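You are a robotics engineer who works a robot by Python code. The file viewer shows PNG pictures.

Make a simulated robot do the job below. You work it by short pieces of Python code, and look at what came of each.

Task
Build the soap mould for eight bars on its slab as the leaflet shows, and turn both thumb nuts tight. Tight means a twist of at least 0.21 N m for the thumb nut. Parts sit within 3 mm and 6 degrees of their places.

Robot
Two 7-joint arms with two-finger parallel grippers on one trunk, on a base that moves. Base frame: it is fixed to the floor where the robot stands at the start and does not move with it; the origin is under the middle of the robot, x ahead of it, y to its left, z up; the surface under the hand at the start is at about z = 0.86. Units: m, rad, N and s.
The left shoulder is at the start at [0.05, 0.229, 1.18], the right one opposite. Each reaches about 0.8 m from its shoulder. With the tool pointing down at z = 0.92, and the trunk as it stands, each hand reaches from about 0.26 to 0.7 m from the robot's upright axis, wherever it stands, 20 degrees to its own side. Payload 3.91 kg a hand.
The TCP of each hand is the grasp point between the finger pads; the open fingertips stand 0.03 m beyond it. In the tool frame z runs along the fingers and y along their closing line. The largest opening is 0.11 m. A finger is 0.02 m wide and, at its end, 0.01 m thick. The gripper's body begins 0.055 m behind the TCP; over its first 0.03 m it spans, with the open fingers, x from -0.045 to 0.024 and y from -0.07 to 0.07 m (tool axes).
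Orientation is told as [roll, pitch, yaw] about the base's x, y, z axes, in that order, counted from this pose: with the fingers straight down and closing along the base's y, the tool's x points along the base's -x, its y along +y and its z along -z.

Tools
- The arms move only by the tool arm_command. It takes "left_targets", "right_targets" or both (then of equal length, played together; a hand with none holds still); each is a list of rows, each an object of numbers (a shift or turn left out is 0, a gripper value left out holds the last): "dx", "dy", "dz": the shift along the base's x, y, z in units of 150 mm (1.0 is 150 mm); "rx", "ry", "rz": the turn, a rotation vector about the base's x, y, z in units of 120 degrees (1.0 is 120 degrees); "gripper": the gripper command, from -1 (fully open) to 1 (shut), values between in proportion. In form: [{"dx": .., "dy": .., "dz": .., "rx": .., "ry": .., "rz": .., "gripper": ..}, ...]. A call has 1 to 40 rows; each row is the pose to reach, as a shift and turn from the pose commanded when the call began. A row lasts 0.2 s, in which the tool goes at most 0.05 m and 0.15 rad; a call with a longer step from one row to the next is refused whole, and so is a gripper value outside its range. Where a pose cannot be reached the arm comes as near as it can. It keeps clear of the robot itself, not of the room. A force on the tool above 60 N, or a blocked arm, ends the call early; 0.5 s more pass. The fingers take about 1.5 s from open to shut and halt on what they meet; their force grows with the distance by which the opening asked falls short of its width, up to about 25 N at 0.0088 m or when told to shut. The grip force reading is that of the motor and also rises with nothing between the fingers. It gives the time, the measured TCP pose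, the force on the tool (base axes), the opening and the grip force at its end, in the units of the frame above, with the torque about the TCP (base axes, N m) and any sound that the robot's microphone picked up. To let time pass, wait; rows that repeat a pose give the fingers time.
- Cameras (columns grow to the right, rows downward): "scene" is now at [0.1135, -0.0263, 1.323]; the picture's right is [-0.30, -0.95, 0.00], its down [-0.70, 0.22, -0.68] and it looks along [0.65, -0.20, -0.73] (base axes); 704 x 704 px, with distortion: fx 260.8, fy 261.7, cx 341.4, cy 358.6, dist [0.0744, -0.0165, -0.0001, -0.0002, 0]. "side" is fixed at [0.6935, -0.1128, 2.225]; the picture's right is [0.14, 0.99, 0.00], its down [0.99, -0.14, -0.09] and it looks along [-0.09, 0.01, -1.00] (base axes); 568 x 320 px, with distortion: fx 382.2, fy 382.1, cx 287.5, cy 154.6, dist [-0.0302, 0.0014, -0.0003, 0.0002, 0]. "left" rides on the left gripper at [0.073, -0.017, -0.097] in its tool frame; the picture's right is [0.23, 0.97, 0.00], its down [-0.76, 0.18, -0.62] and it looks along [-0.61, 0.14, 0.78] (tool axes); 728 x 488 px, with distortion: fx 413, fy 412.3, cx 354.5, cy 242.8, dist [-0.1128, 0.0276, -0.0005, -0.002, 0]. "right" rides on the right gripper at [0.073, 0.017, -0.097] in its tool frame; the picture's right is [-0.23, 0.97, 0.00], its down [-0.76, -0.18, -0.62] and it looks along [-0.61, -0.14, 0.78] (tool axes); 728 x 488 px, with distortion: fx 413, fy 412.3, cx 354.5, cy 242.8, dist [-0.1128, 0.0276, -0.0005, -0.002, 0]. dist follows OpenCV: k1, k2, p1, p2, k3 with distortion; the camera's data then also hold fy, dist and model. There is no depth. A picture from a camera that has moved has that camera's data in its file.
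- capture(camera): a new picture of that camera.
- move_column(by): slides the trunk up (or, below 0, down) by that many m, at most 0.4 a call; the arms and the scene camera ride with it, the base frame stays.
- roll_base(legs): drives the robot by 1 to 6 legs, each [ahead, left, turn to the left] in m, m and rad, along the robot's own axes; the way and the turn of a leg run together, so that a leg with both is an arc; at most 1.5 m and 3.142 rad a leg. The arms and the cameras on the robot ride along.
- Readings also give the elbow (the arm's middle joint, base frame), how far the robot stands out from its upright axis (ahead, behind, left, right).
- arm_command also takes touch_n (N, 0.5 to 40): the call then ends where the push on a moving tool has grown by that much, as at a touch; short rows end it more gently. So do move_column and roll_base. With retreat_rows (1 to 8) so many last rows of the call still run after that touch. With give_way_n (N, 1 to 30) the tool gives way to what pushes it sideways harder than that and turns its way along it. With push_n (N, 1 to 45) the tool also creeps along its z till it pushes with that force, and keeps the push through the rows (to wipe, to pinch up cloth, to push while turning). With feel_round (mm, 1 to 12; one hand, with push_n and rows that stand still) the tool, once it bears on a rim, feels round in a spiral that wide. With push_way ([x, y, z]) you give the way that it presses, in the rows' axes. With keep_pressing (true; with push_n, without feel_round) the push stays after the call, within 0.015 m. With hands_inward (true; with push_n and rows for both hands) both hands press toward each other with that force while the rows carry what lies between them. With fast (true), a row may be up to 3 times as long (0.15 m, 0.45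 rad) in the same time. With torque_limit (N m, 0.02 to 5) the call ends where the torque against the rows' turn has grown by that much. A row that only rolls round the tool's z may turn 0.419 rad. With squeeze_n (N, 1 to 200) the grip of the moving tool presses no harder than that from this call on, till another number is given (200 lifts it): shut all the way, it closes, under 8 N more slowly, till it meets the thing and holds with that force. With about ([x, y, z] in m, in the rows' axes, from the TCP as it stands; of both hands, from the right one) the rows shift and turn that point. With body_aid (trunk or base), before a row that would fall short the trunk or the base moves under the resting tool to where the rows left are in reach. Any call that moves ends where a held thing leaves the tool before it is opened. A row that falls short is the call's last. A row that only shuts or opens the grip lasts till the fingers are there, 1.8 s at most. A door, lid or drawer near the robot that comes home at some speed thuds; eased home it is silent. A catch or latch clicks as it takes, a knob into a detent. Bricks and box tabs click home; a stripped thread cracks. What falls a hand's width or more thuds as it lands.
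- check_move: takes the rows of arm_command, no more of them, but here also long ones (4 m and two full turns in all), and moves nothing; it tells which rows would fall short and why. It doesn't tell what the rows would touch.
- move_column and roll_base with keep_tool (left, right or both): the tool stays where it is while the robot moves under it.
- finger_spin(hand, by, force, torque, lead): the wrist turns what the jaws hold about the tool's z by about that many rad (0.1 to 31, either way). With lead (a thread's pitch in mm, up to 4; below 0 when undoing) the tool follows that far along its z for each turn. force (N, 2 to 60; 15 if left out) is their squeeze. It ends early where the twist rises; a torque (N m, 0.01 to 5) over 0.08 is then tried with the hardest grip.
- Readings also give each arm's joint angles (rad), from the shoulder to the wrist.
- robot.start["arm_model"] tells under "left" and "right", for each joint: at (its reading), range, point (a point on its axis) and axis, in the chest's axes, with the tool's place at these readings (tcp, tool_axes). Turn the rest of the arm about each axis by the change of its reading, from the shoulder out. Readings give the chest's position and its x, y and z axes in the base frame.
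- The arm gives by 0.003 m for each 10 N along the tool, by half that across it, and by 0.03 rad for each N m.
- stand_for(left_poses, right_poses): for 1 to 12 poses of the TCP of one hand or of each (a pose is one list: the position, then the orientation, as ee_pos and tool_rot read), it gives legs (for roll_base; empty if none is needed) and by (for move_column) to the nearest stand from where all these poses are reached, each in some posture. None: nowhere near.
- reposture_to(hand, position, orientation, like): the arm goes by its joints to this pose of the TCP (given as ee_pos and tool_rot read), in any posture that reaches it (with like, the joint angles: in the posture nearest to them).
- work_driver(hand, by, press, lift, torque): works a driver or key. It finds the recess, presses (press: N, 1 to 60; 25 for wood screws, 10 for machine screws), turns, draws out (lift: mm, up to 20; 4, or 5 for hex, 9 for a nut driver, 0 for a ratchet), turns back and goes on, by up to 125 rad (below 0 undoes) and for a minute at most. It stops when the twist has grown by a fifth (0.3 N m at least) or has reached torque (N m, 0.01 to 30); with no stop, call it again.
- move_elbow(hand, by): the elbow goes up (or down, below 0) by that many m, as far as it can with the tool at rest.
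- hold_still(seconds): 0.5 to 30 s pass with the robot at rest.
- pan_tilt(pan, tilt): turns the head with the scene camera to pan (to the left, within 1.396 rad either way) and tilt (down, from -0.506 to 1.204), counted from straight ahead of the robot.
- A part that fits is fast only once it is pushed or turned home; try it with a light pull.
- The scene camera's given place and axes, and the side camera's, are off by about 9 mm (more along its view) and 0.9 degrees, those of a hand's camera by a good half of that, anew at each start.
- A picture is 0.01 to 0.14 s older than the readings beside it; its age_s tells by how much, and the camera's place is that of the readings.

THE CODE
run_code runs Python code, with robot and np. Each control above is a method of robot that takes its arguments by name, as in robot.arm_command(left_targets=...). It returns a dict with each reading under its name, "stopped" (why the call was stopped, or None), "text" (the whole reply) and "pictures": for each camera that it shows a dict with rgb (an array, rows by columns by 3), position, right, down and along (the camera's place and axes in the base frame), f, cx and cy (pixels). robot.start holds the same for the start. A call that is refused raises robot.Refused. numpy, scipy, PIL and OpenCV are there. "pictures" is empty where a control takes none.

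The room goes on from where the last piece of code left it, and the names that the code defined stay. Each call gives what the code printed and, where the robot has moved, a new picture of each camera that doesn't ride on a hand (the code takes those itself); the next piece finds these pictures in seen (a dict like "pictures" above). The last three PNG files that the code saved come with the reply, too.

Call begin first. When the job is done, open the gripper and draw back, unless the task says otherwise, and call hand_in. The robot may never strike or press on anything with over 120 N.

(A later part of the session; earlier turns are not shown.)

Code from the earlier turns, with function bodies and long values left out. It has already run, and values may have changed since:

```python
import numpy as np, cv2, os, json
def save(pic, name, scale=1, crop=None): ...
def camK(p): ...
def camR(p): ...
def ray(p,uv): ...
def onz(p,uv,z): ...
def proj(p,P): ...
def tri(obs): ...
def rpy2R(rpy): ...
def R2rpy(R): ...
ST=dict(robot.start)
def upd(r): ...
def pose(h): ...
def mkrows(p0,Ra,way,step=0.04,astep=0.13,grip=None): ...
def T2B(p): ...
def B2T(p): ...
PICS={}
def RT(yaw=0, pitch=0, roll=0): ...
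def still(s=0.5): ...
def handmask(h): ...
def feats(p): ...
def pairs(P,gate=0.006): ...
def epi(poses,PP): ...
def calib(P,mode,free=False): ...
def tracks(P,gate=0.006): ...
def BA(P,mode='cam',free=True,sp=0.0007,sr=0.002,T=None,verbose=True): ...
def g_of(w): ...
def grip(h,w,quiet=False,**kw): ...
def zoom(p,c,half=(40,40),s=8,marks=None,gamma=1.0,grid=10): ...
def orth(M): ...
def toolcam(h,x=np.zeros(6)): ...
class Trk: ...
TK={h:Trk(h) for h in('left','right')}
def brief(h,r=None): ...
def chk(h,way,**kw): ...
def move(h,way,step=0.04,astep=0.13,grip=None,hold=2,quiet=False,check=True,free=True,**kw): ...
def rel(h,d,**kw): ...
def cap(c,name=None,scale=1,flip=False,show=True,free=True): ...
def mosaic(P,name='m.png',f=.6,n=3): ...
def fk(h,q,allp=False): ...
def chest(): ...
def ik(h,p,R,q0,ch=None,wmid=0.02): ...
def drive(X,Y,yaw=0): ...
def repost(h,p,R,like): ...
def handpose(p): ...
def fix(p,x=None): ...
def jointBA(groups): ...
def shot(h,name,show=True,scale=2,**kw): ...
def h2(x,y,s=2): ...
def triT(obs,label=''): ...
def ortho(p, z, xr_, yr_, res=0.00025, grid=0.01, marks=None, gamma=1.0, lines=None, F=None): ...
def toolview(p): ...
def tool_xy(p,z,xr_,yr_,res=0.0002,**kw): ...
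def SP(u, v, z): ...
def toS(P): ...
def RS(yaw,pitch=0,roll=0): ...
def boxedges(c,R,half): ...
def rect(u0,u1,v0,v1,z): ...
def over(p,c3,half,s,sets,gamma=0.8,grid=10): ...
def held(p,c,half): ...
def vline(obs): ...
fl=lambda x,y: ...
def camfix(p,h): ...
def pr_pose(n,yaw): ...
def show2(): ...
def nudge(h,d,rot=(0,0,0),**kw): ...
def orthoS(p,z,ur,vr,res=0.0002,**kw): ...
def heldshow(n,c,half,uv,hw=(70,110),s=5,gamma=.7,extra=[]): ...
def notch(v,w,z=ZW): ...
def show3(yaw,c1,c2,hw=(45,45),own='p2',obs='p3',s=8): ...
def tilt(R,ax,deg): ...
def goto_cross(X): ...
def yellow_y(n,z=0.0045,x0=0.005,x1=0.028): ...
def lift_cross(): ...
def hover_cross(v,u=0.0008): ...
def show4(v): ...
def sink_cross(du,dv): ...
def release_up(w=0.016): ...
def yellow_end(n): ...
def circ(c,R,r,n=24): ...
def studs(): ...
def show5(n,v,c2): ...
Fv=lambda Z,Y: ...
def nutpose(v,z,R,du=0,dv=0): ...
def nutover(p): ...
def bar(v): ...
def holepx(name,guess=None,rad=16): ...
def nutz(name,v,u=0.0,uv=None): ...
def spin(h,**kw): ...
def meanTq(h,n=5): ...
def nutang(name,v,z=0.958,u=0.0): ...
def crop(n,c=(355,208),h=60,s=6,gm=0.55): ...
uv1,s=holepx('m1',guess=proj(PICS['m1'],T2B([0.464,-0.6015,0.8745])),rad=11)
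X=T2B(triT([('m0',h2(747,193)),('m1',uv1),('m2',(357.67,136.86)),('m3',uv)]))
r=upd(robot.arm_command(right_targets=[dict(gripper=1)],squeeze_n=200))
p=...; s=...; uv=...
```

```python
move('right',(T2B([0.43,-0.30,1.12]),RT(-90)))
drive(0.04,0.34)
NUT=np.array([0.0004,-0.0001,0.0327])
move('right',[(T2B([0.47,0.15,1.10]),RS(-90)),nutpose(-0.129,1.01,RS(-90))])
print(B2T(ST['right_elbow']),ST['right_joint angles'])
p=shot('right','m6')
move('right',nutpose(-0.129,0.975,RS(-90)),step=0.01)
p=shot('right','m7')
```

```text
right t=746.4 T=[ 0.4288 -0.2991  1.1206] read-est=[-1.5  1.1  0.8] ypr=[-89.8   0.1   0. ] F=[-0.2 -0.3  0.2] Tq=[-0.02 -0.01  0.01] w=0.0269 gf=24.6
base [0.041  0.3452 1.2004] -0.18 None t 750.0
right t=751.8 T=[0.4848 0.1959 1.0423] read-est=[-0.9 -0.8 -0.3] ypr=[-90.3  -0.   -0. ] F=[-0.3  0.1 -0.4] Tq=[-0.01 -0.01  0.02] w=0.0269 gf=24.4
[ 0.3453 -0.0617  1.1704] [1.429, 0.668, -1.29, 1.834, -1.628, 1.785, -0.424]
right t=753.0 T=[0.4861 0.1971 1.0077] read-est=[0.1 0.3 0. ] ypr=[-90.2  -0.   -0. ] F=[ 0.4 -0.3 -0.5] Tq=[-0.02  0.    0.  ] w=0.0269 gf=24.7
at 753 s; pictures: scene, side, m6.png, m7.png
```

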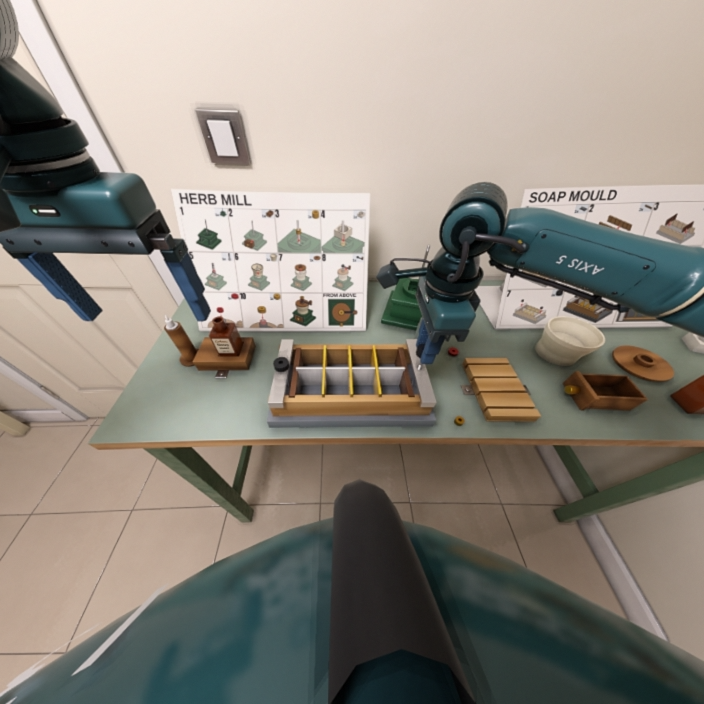

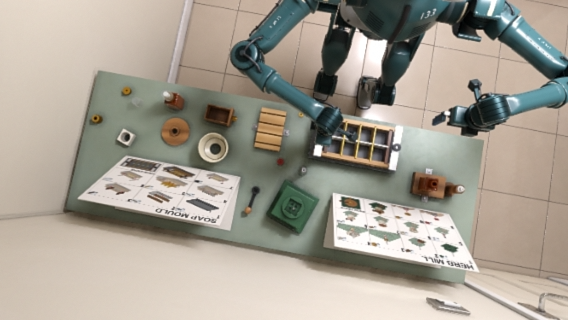

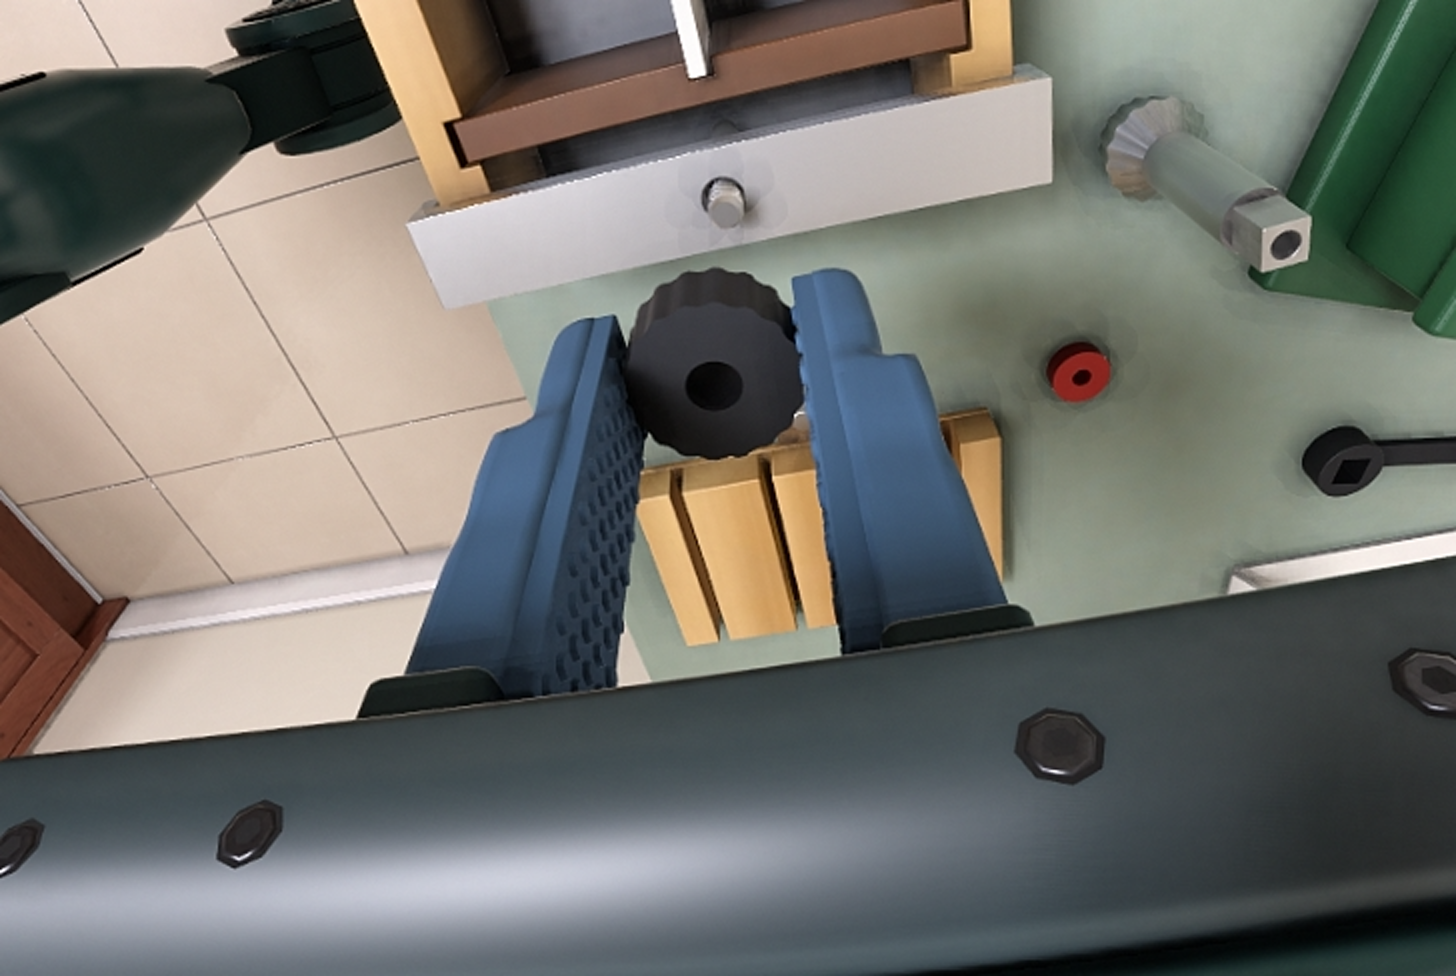

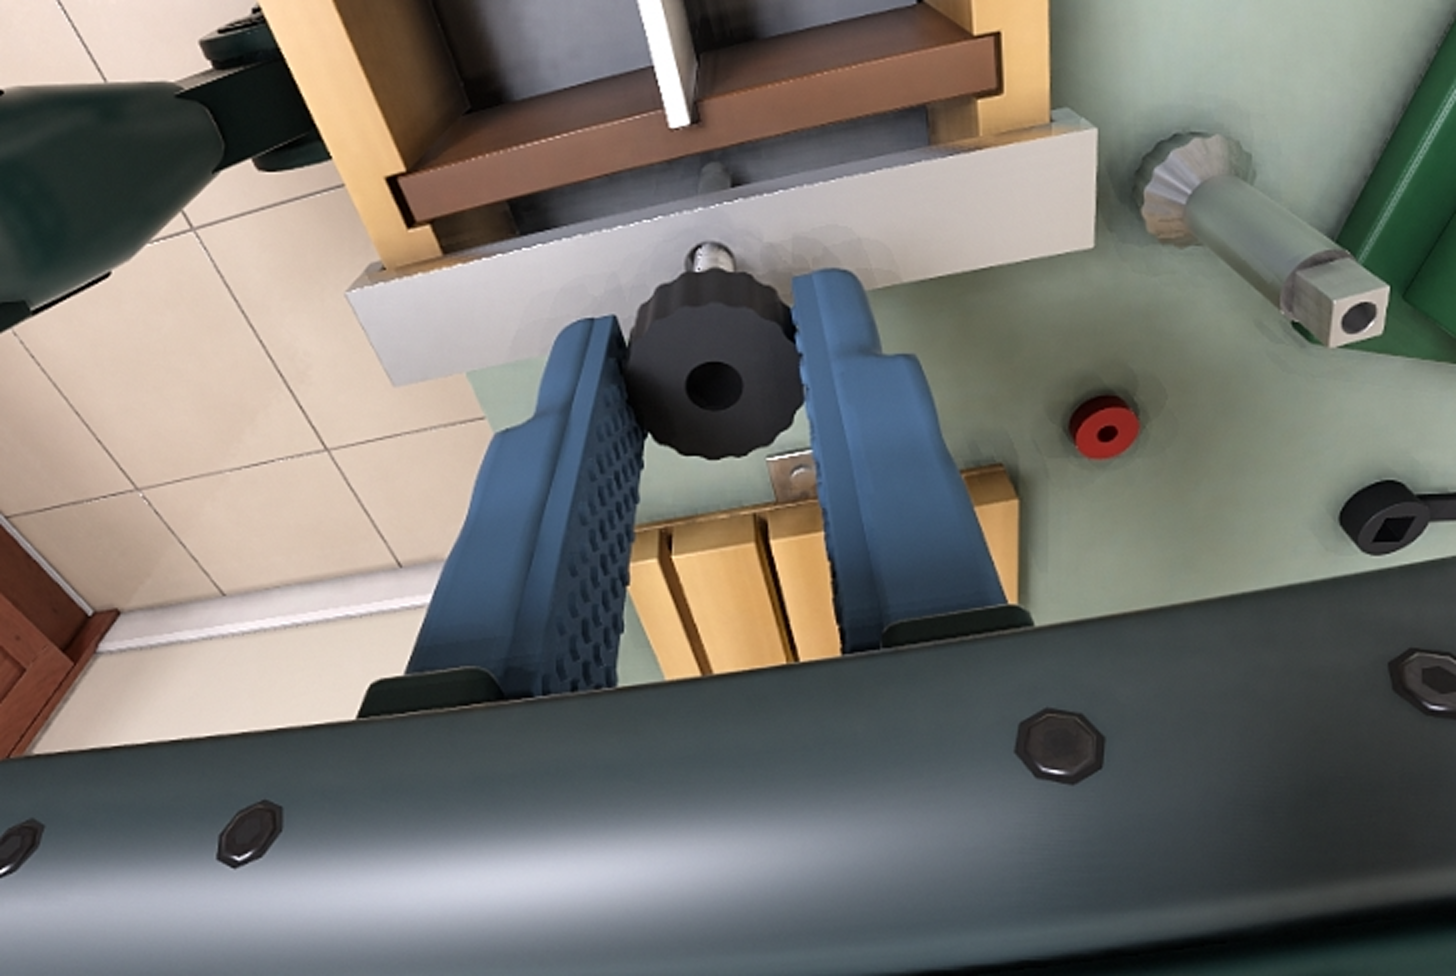

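```python
move('right',nutpose(-0.129,0.992,RS(-90)),step=0.01)
shot('right','m8',show=False)
move('right',nutpose(-0.129,0.992,RS(-180)))
shot('right','m9',show=False)
move('right',nutpose(-0.129,0.992,RS(-10)))
shot('right','m10',show=False)
ims=[]
for n in ['m8','m9','m10']:
    ims.append(orthoS(PICS[n],0.952,(-0.015,0.015),(-0.144,-0.114),res=0.00006))
save(np.hstack(ims),'o.png')
ims=[over(n,SP(0,-0.129,0.95),32,8,[(studs(),(255,0,0))]) for n in ['m8','m9','m10']]
save(np.hstack(ims),'ov.png')
```

```text
right t=753.9 T=[0.4861 0.197  1.0249] read-est=[0.5 0.2 1.1] ypr=[-90.1  -0.   -0. ] F=[-0.8 -0.1 -0.2] Tq=[ 0.02 -0.02 -0.03] w=0.0269 gf=25.2
right t=757.2 T=[0.4857 0.1976 1.0249] read-est=[0.3 0.7 0.5] ypr=[179.9  -0.    0.1] F=[ 0.5  0.2 -0.2] Tq=[0.02 0.04 0.01] w=0.0269 gf=25.0
right t=762.3 T=[0.4863 0.1973 1.0249] read-est=[-0.  -0.1  0.2] ypr=[-10.2  -0.1   0. ] F=[ 0.4  0.8 -0.2] Tq=[ 0.    0.02 -0.03] w=0.0269 gf=24.9
at 762 s; pictures: scene, side, o.png, ov.png
```

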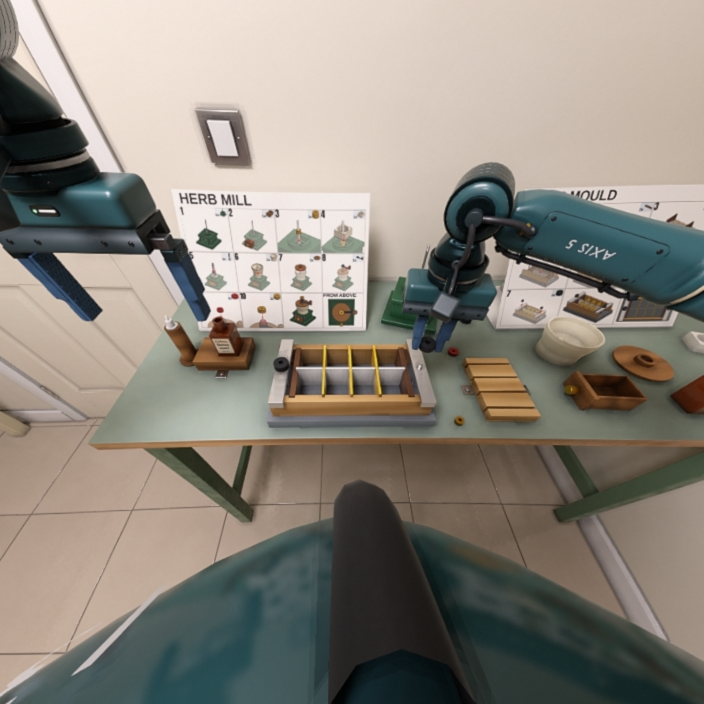

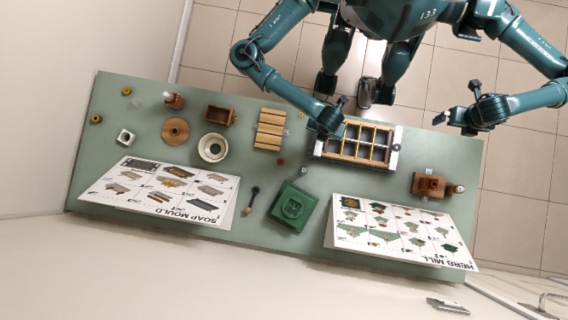

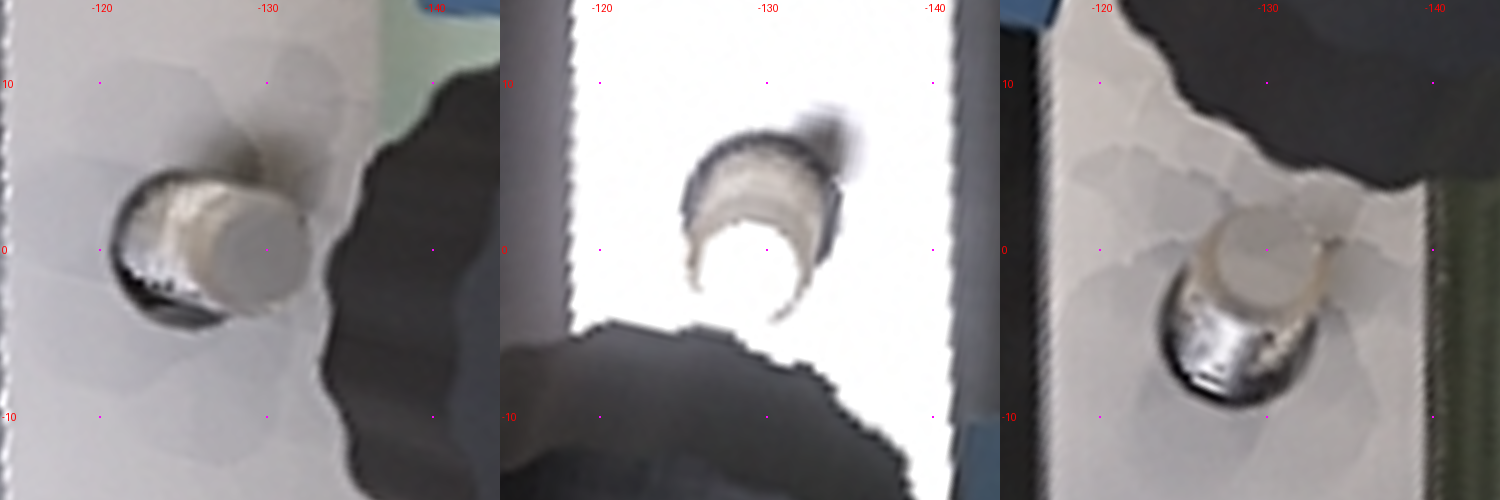

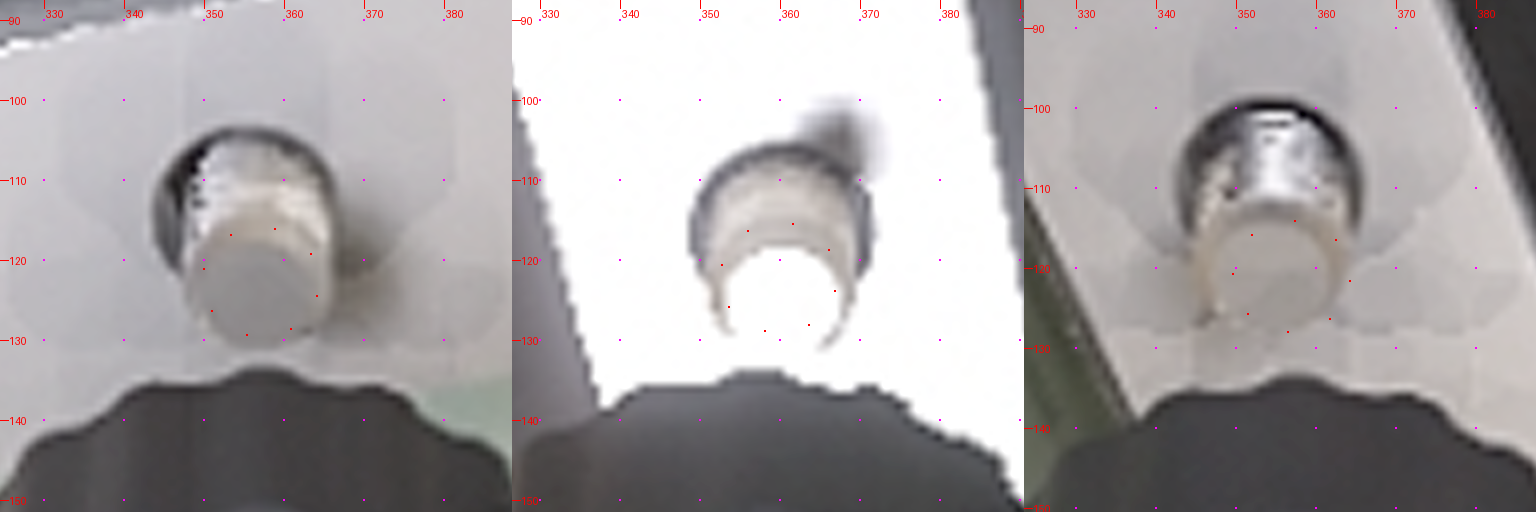

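```python
move('right',nutpose(-0.129,0.957,RS(-10),du=-0.0006,dv=-0.0004),step=0.008)
p=shot('right','m11',show=False)
print((toS(p['P']+p['R']@NUT)*1000).round(2))
t=TK['right']
e=toS(t.p+t.R@NUT)*1000; print(e)
r=nudge('right',[-0.6-e[0],-129.4-e[1],0])
r=nudge('right',[0,0,-11.5],step=0.0007,touch_n=3)
r=still(1.0); t.reset(); brief('right',r); print(ST['right_mean force'])
print(toS(t.p+t.R@NUT))
p=shot('right','m12')
```

```text
right t=763.8 T=[0.4856 0.1972 0.99  ] read-est=[-0.4  0.5  0.7] ypr=[-10.2  -0.1  -0. ] F=[0.3 0.7 0.8] Tq=[-0.   -0.02  0.03] w=0.0269 gf=25.1
[  -0.83 -129.32  957.75]
[  -0.727 -129.357  957.409]
right t=764.5 T=[0.4857 0.1971 0.9901] read-est=[-0.6  0.5  0.4] ypr=[-10.2  -0.1  -0. ] F=[-0.4 -0.3 -0.6] Tq=[ 0.03 -0.01  0.01] w=0.0269 gf=25.1
right t=768.2 T=[0.486  0.1973 0.981 ] read-est=[0. 0. 0.] ypr=[-10.3  -0.2  -0.1] F=[ 0.6 -0.6 -0.6] Tq=[-0.09 -0.03  0.  ] w=0.0267 gf=25.2 STOPPED: stopped in row 16 (right hand): the force on the tool changed by as much as was asked; the commanded pose now lies on the row's line, as far along as the tool got
right t=769.2 T=[0.486  0.1973 0.981 ] read-est=[0. 0. 0.] ypr=[-10.4  -0.1  -0.1] F=[-0.  -2.4  0.6] Tq=[-0.06  0.01  0.04] w=0.0267 gf=24.8
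[-0.32, -1.67, 0.3]
[-0.0003 -0.1292  0.9483]
at 769 s; pictures: scene, side, m12.png
```

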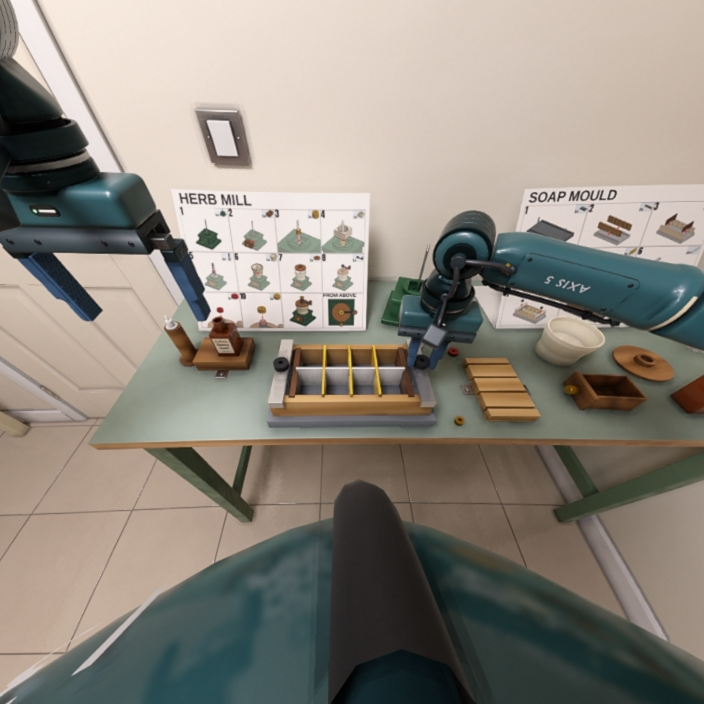

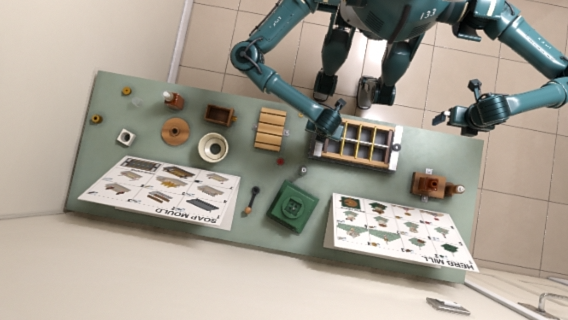

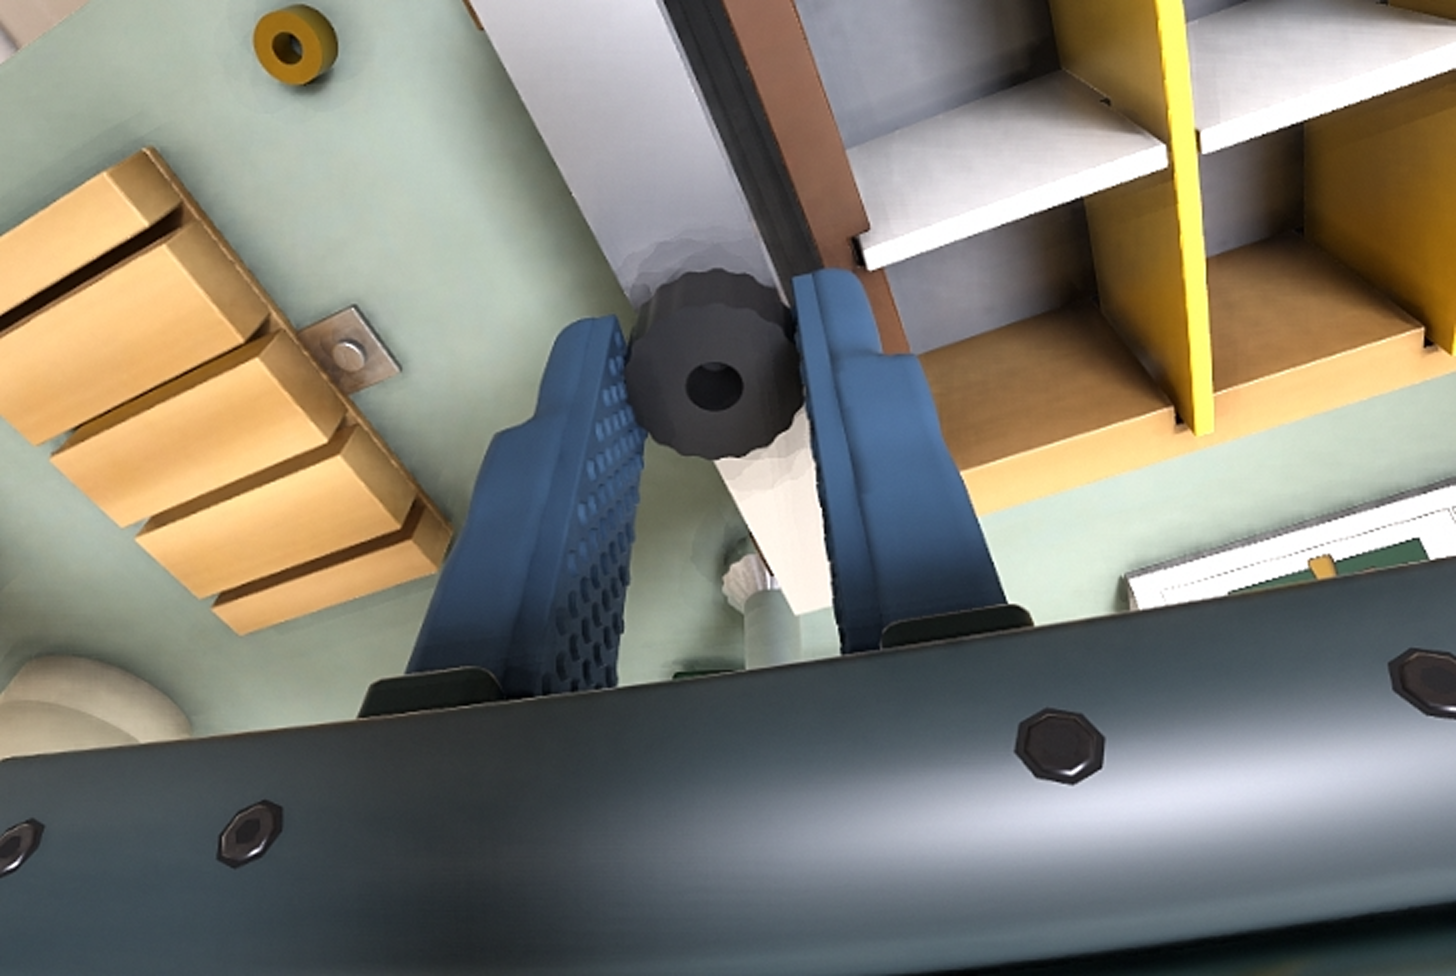

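```python
t=TK['right']
nudge('right',[0,-0.3,0],free=False)
rows=[dict(rz=-a/120) for a in np.arange(8,161,8)]
rows+= [dict(rows[-1])]*2
print(robot.check_move(right_targets=rows)['text'])
r=upd(robot.arm_command(right_targets=rows,push_n=4,torque_limit=0.15))
t.reset();brief('right',r)
r=still(1.0); t.reset(); brief('right',r); print(ST['right_mean force'])
print(toS(t.p+t.R@NUT))
p=shot('right','m13')
```

```text
right t=769.8 T=[0.4862 0.1975 0.9807] read-est=[-0.2 -0.2  0.3] ypr=[-10.4  -0.   -0.1] F=[-1.1 -2.9  0.9] Tq=[-0.04 -0.03  0.02] w=0.0267 gf=24.4
every row is in reach
right t=774.4 T=[0.4855 0.1973 0.9796] read-est=[0. 0. 0.] ypr=[-170.3   -0.1    0. ] F=[-2.4 -3.6  4.5] Tq=[-0.06  0.12  0.05] w=0.0267 gf=24.9
right t=775.4 T=[0.4855 0.1973 0.9796] read-est=[0. 0. 0.] ypr=[-170.3   -0.1    0. ] F=[-3.9 -3.6  3.7] Tq=[-0.05  0.03  0.02] w=0.0267 gf=25.0
[-4.28, -1.77, 4.43]
[-0.0001 -0.1289  0.9469]
at 775 s; pictures: scene, side, m13.png
```

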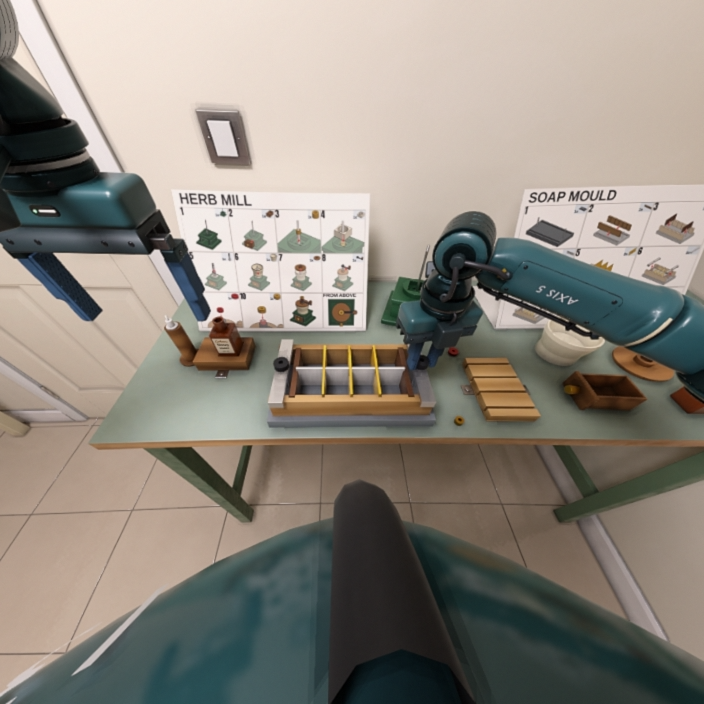

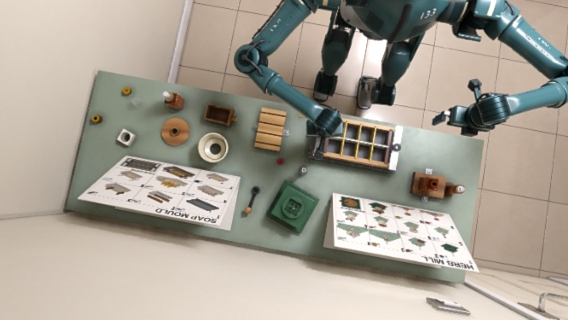

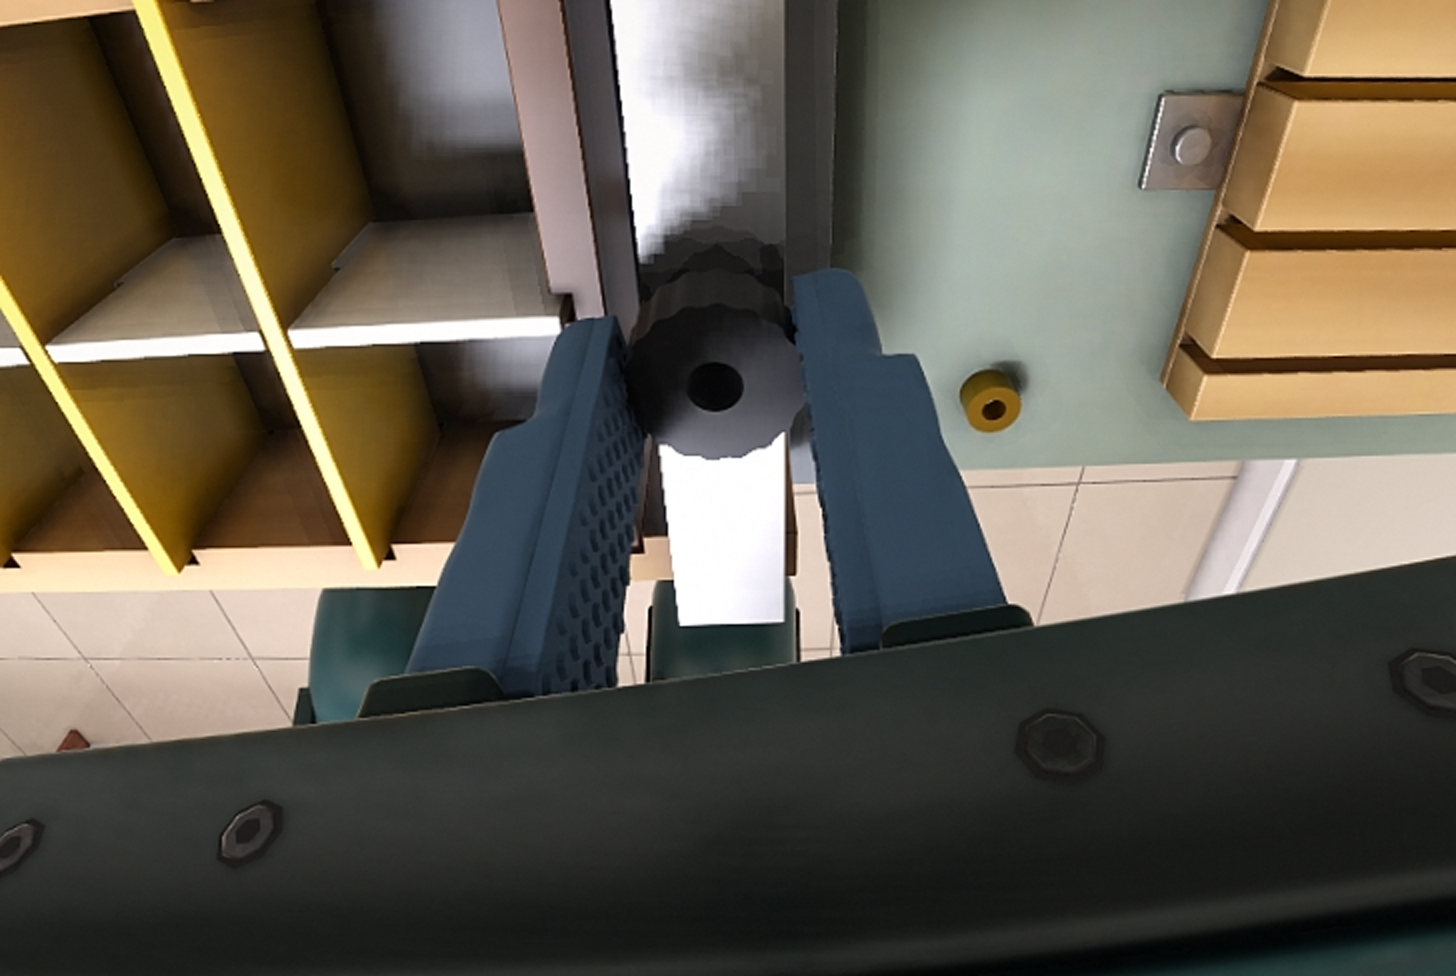

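```python
t=TK['right']
grip('right',0.038); t.reset()
move('right',(SP(-0.0003,-0.1292,0.9803),RS(-70)),astep=0.14)
p=shot('right','m14',show=False); nutz('m14',-0.1292,u=-0.0003)
r=spin('right',by=12.6,lead=1.25,force=12,torque=0.3)
p=shot('right','m15')
```

```text
right t=776.4 T=[0.4858 0.1972 0.9796] read-est=[0.2 0.3 0.2] ypr=[-170.3   -0.1    0.1] F=[ 0.2 -0.6  0.2] Tq=[-0.    0.01  0.  ] w=0.0377 gf=0.1
right t=779.6 T=[0.4855 0.1964 0.9793] read-est=[-0.1 -0.6 -0.7] ypr=[-70.1   0.2  -0.1] F=[ 0.1 -0.5  1. ] Tq=[ 0.02 -0.02  0.01] w=0.0377 gf=0.0
m14 [357.7 196.6] [  3   9  29  24 528] [-0.0001 -0.1292  0.9637]
clock: 818.9
right_ee_pos: [0.5222, 0.032, 0.9757]
right_tool_rot: [-0.005, -0.005, 1.559]
right_wrist_force: [-0.3, -0.2, -0.4]
right_mean force: [0.13, -0.16, -0.18]
right_torque: [0.01, -0.01, -0.03]
right_width: 0.0416
right_gripper_force: 0.1
right_joint angles: [1.098, 0.618, -1.079, 1.831, -1.901, 1.845, 2.327]
right_elbow: [0.298, -0.1519, 1.089]
fingers rolled: 12.601
strokes: 5
right t=818.9 T=[0.4851 0.196  0.9757] read-est=[0. 0. 0.] ypr=[107.8  -0.3  -0.3] F=[-0.2 -0.3 -0.4] Tq=[ 0.01 -0.01 -0.03] w=0.0416 gf=0.1
at 819 s; pictures: scene, side, m15.png
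```

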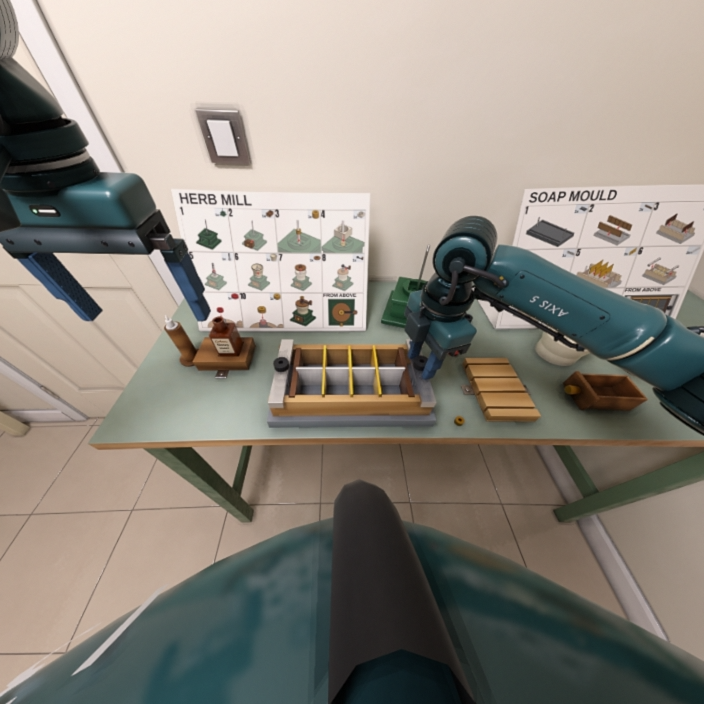

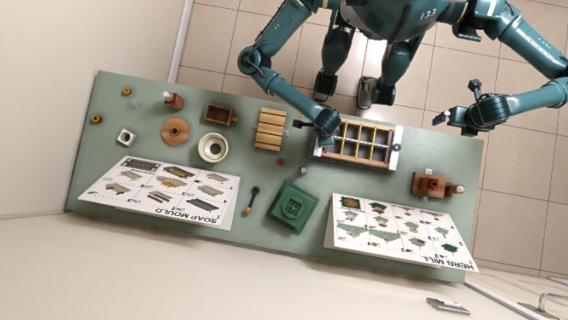

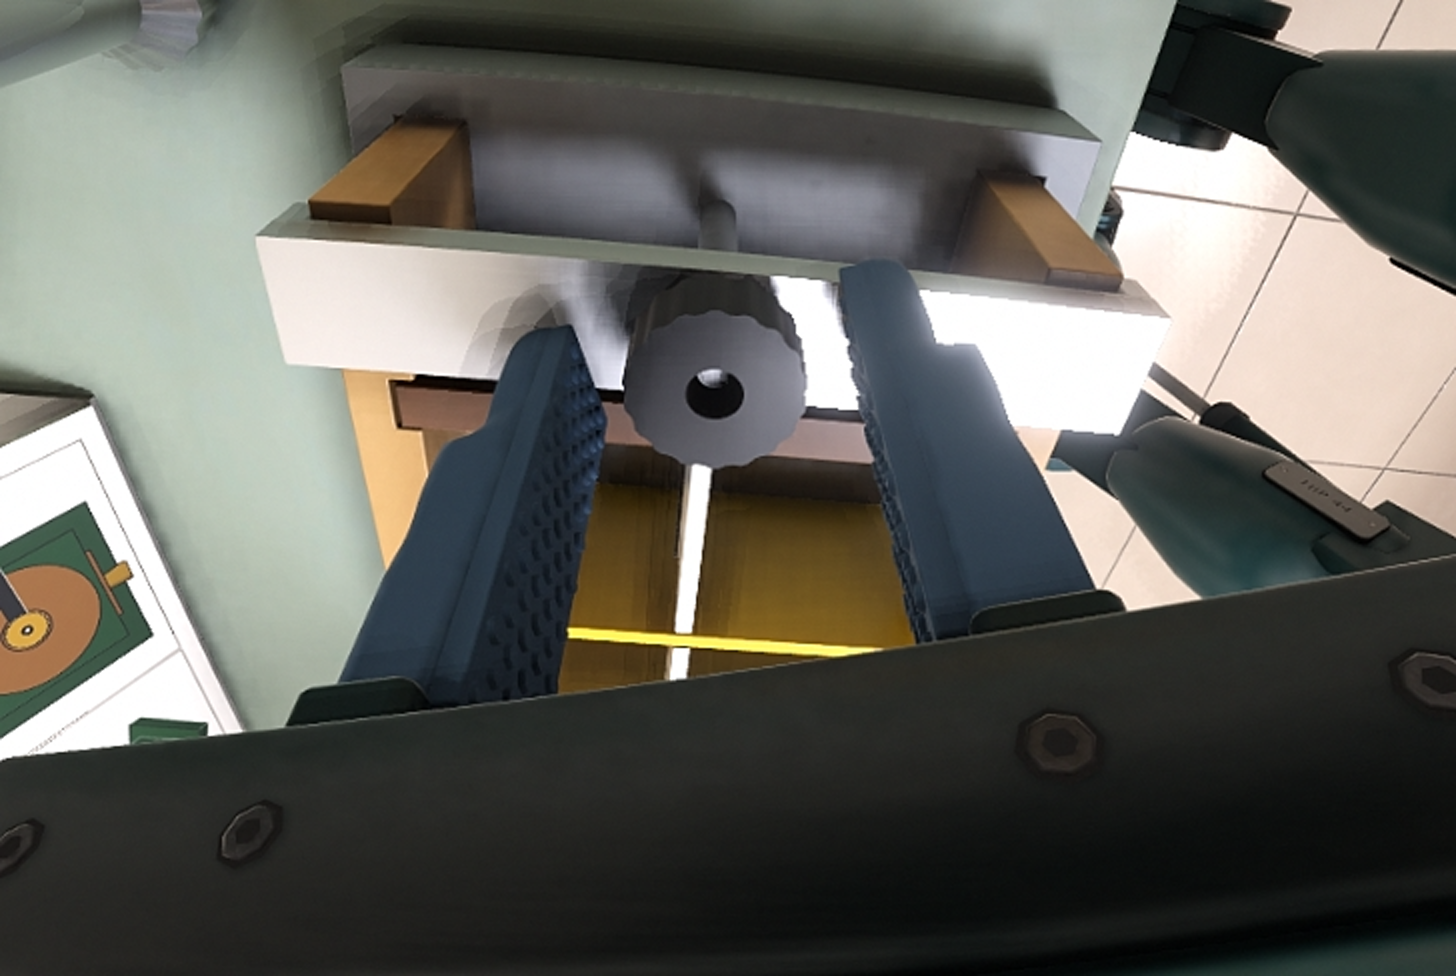

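```python
nutz('m15',-0.1292,u=-0.0003,uv=h2(715,393))
t=TK['right']
move('right',(SP(-0.0004,-0.1294,0.979),RS(-165)),astep=0.14)
r=upd(robot.move_elbow(hand='right',by=0.07)); t.reset(); brief('right',r); print(B2T(ST['right_elbow']))
move('right',(SP(-0.0004,-0.1294,0.9785),RS(-70)),astep=0.14)
r=spin('right',by=13.5,lead=1.25,force=12,torque=0.3)
p=shot('right','m16')
```

```text
m15 [357.2 196.2] None [-0.0001 -0.1292  0.9587]
right t=821.6 T=[0.485  0.1969 0.9789] read-est=[-0.7 -0.1 -0.2] ypr=[-165.2   -0.1   -0.1] F=[-0.3 -0.   0.1] Tq=[-0.01  0.01  0.02] w=0.0416 gf=0.1
right t=822.7 T=[0.4845 0.1966 0.9785] read-est=[0. 0. 0.] ypr=[-165.3   -0.2   -0.1] F=[-0.2  0.5 -0.9] Tq=[-0.   -0.02  0.  ] w=0.0416 gf=0.0
[ 0.3399 -0.0654  1.1807]
right t=825.5 T=[0.4853 0.1973 0.9788] read-est=[-0.1  0.2  0.2] ypr=[-70.1   0.    0.2] F=[ 0.2 -0.   0.5] Tq=[ 0.01  0.03 -0.01] w=0.0416 gf=0.1
clock: 871.4
right_ee_pos: [0.5231, 0.033, 0.9781]
right_tool_rot: [-0.004, 0.006, -2.266]
right_wrist_force: [0.0, 0.4, 0.1]
right_mean force: [0.07, 0.15, -0.23]
right_torque: [0.0, 0.0, -0.03]
right_width: 0.0412
right_gripper_force: 0.1
right_joint angles: [1.314, 0.682, -1.354, 1.829, -1.745, 1.665, -0.084]
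right_elbow: [0.2997, -0.1674, 1.1406]
fingers rolled: 9.826
strokes: 6
stopped: it turns too hard, or the strokes slip, at about 0.28 N m
right t=871.4 T=[0.4856 0.1973 0.9781] read-est=[0. 0. 0.] ypr=[-111.3    0.3   -0.2] F=[-0.1  0.4  0.1] Tq=[ 0.    0.   -0.03] w=0.0412 gf=0.1 STOPPED: it turns too hard, or the strokes slip, at about 0.28 N m
at 871 s; pictures: scene, side, m16.png
```

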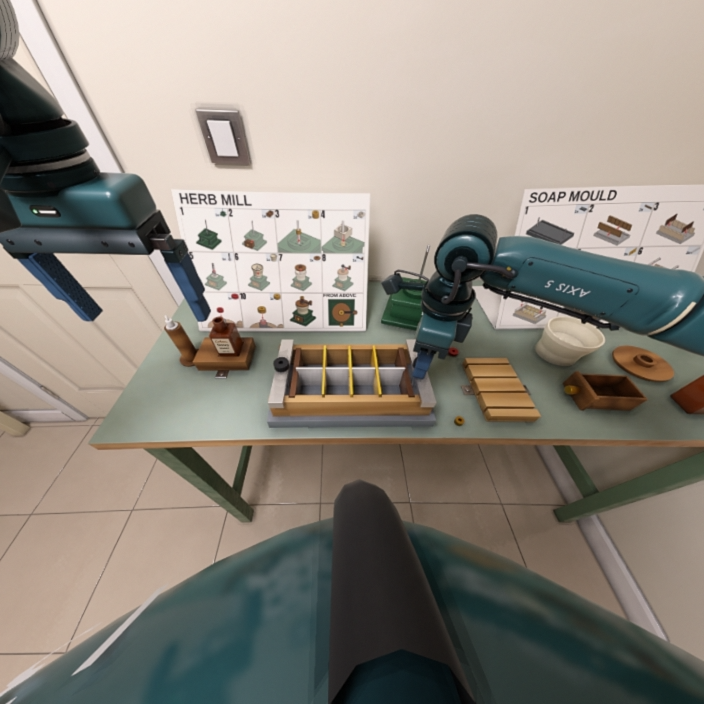

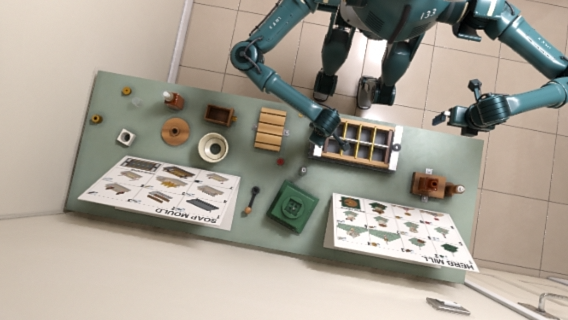

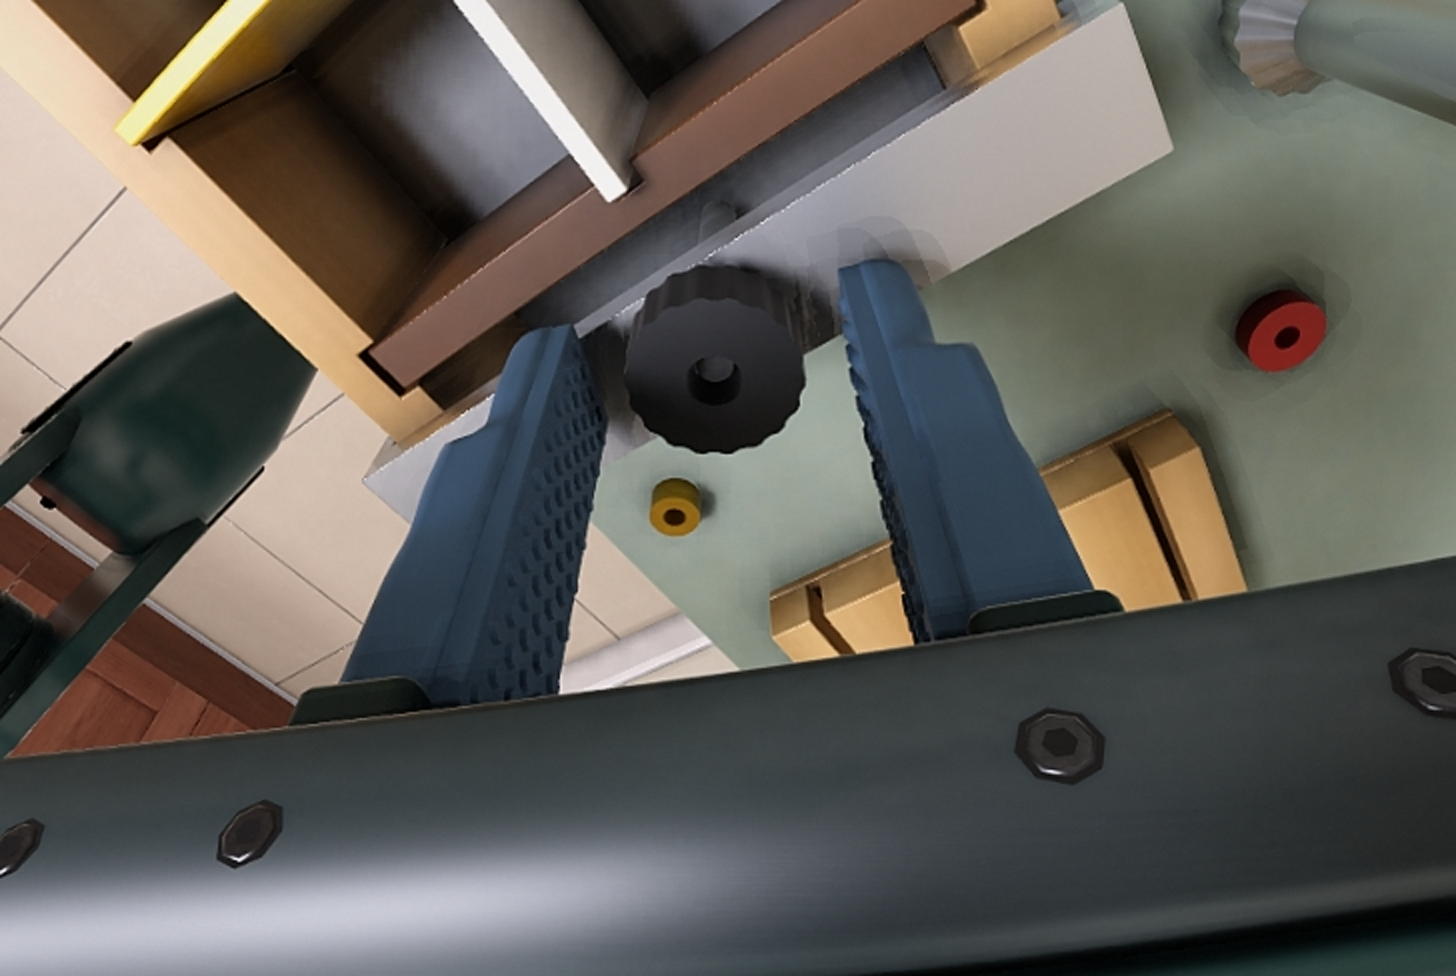

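```python
nutz('m16',-0.1292,u=-0.0003,uv=h2(714,380))
t=TK['right']
move('right',(SP(-0.0003,-0.1292,0.977),RS(-110)),step=0.002)
T0=meanTq('right',4);print('free',T0.round(3))
r=upd(robot.arm_command(right_targets=[dict(gripper=1)],squeeze_n=200));brief('right',r)
shot('right','m17',show=False)
tot=0;qs=[]
for i in range(16):
    r=upd(robot.arm_command(right_targets=[dict(rz=-2/120)]));tot+=2
    q=np.array(r['right_torque']);qs.append(q[2]-T0[2])
    extra=[l for l in r['text'].split('\n') if any(k in l.lower() for k in('sound','heard','crack','click'))]
    still(0.8)
    print(tot,np.degrees(ST['right_tool_rot'][2]).round(2),q,r['right_wrist_force'],'rest',ST['right_torque'][2],r['stopped'],extra)
    if len(qs)>=4 and np.mean(qs[-4:])>0.325: break
t.reset()
shot('right','m18',show=False)
save(np.hstack([crop('m17',c=(357,185)),crop('m18',c=(357,185))]),'c.png')
```

```text
m16 [356.8 189.8] None [-0.001  -0.1287  0.9574]
right t=872.1 T=[0.4855 0.1965 0.9772] read-est=[-0.2 -1.5  0.3] ypr=[-110.1    0.     0. ] F=[-0.   0.3 -0.4] Tq=[-0.03 -0.02  0.01] w=0.0412 gf=0.1
free [ 0.008  0.002  0.005  0.035  0.042 -0.03 ]
right t=875.0 T=[0.4855 0.1965 0.9772] read-est=[-0.5 -1.4  0.3] ypr=[-110.1    0.     0. ] F=[-0.8 -0.3 -0.9] Tq=[-0.   -0.05  0.  ] w=0.0264 gf=24.9
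2 -130.23 [ 0.   -0.01  0.28] [-0.4, 0.1, -0.7] rest 0.04 None []
4 -132.18 [0.02 0.01 0.31] [-1.5, 1.5, 0.2] rest 0.1 None []
6 -134.36 [0.1  0.14 0.25] [-1.8, 0.3, -0.4] rest 0.14 None []
8 -136.36 [0.05 0.09 0.28] [-0.9, -0.4, -0.2] rest 0.12 None []
10 -138.25 [ 0.05 -0.04  0.27] [-1.3, 0.2, -0.1] rest 0.16 None []
12 -140.09 [0.04 0.01 0.27] [-3.4, 0.9, 0.1] rest 0.09 None []
14 -142.38 [-0.01 -0.02  0.31] [-2.4, -0.1, 0.4] rest 0.13 None []
16 -144.33 [0.08 0.11 0.34] [-2.2, -0.1, -0.6] rest 0.09 None []
18 -146.05 [-0.02  0.03  0.3 ] [-3.2, 0.6, 0.1] rest 0.11 None []
20 -148.28 [0.07 0.18 0.26] [-2.6, 1.6, 0.3] rest 0.11 None []
22 -150.11 [0.01 0.02 0.33] [-2.4, 1.2, 0.5] rest 0.15 None []
24 -152.46 [0.   0.02 0.39] [-4.3, 0.6, 0.4] rest 0.12 None []
26 -154.13 [-0.08 -0.03  0.34] [-3.7, 0.9, 0.6] rest 0.13 None []
28 -156.07 [-0.02  0.    0.26] [-5.7, 1.4, -0.2] rest 0.22 None []
30 -158.31 [0.14 0.15 0.33] [-3.1, 0.3, 0.1] rest 0.18 None []
32 -160.37 [0.03 0.13 0.39] [-2.2, 0.4, 0.2] rest 0.19 None []
at 895 s; pictures: scene, side, c.png
```

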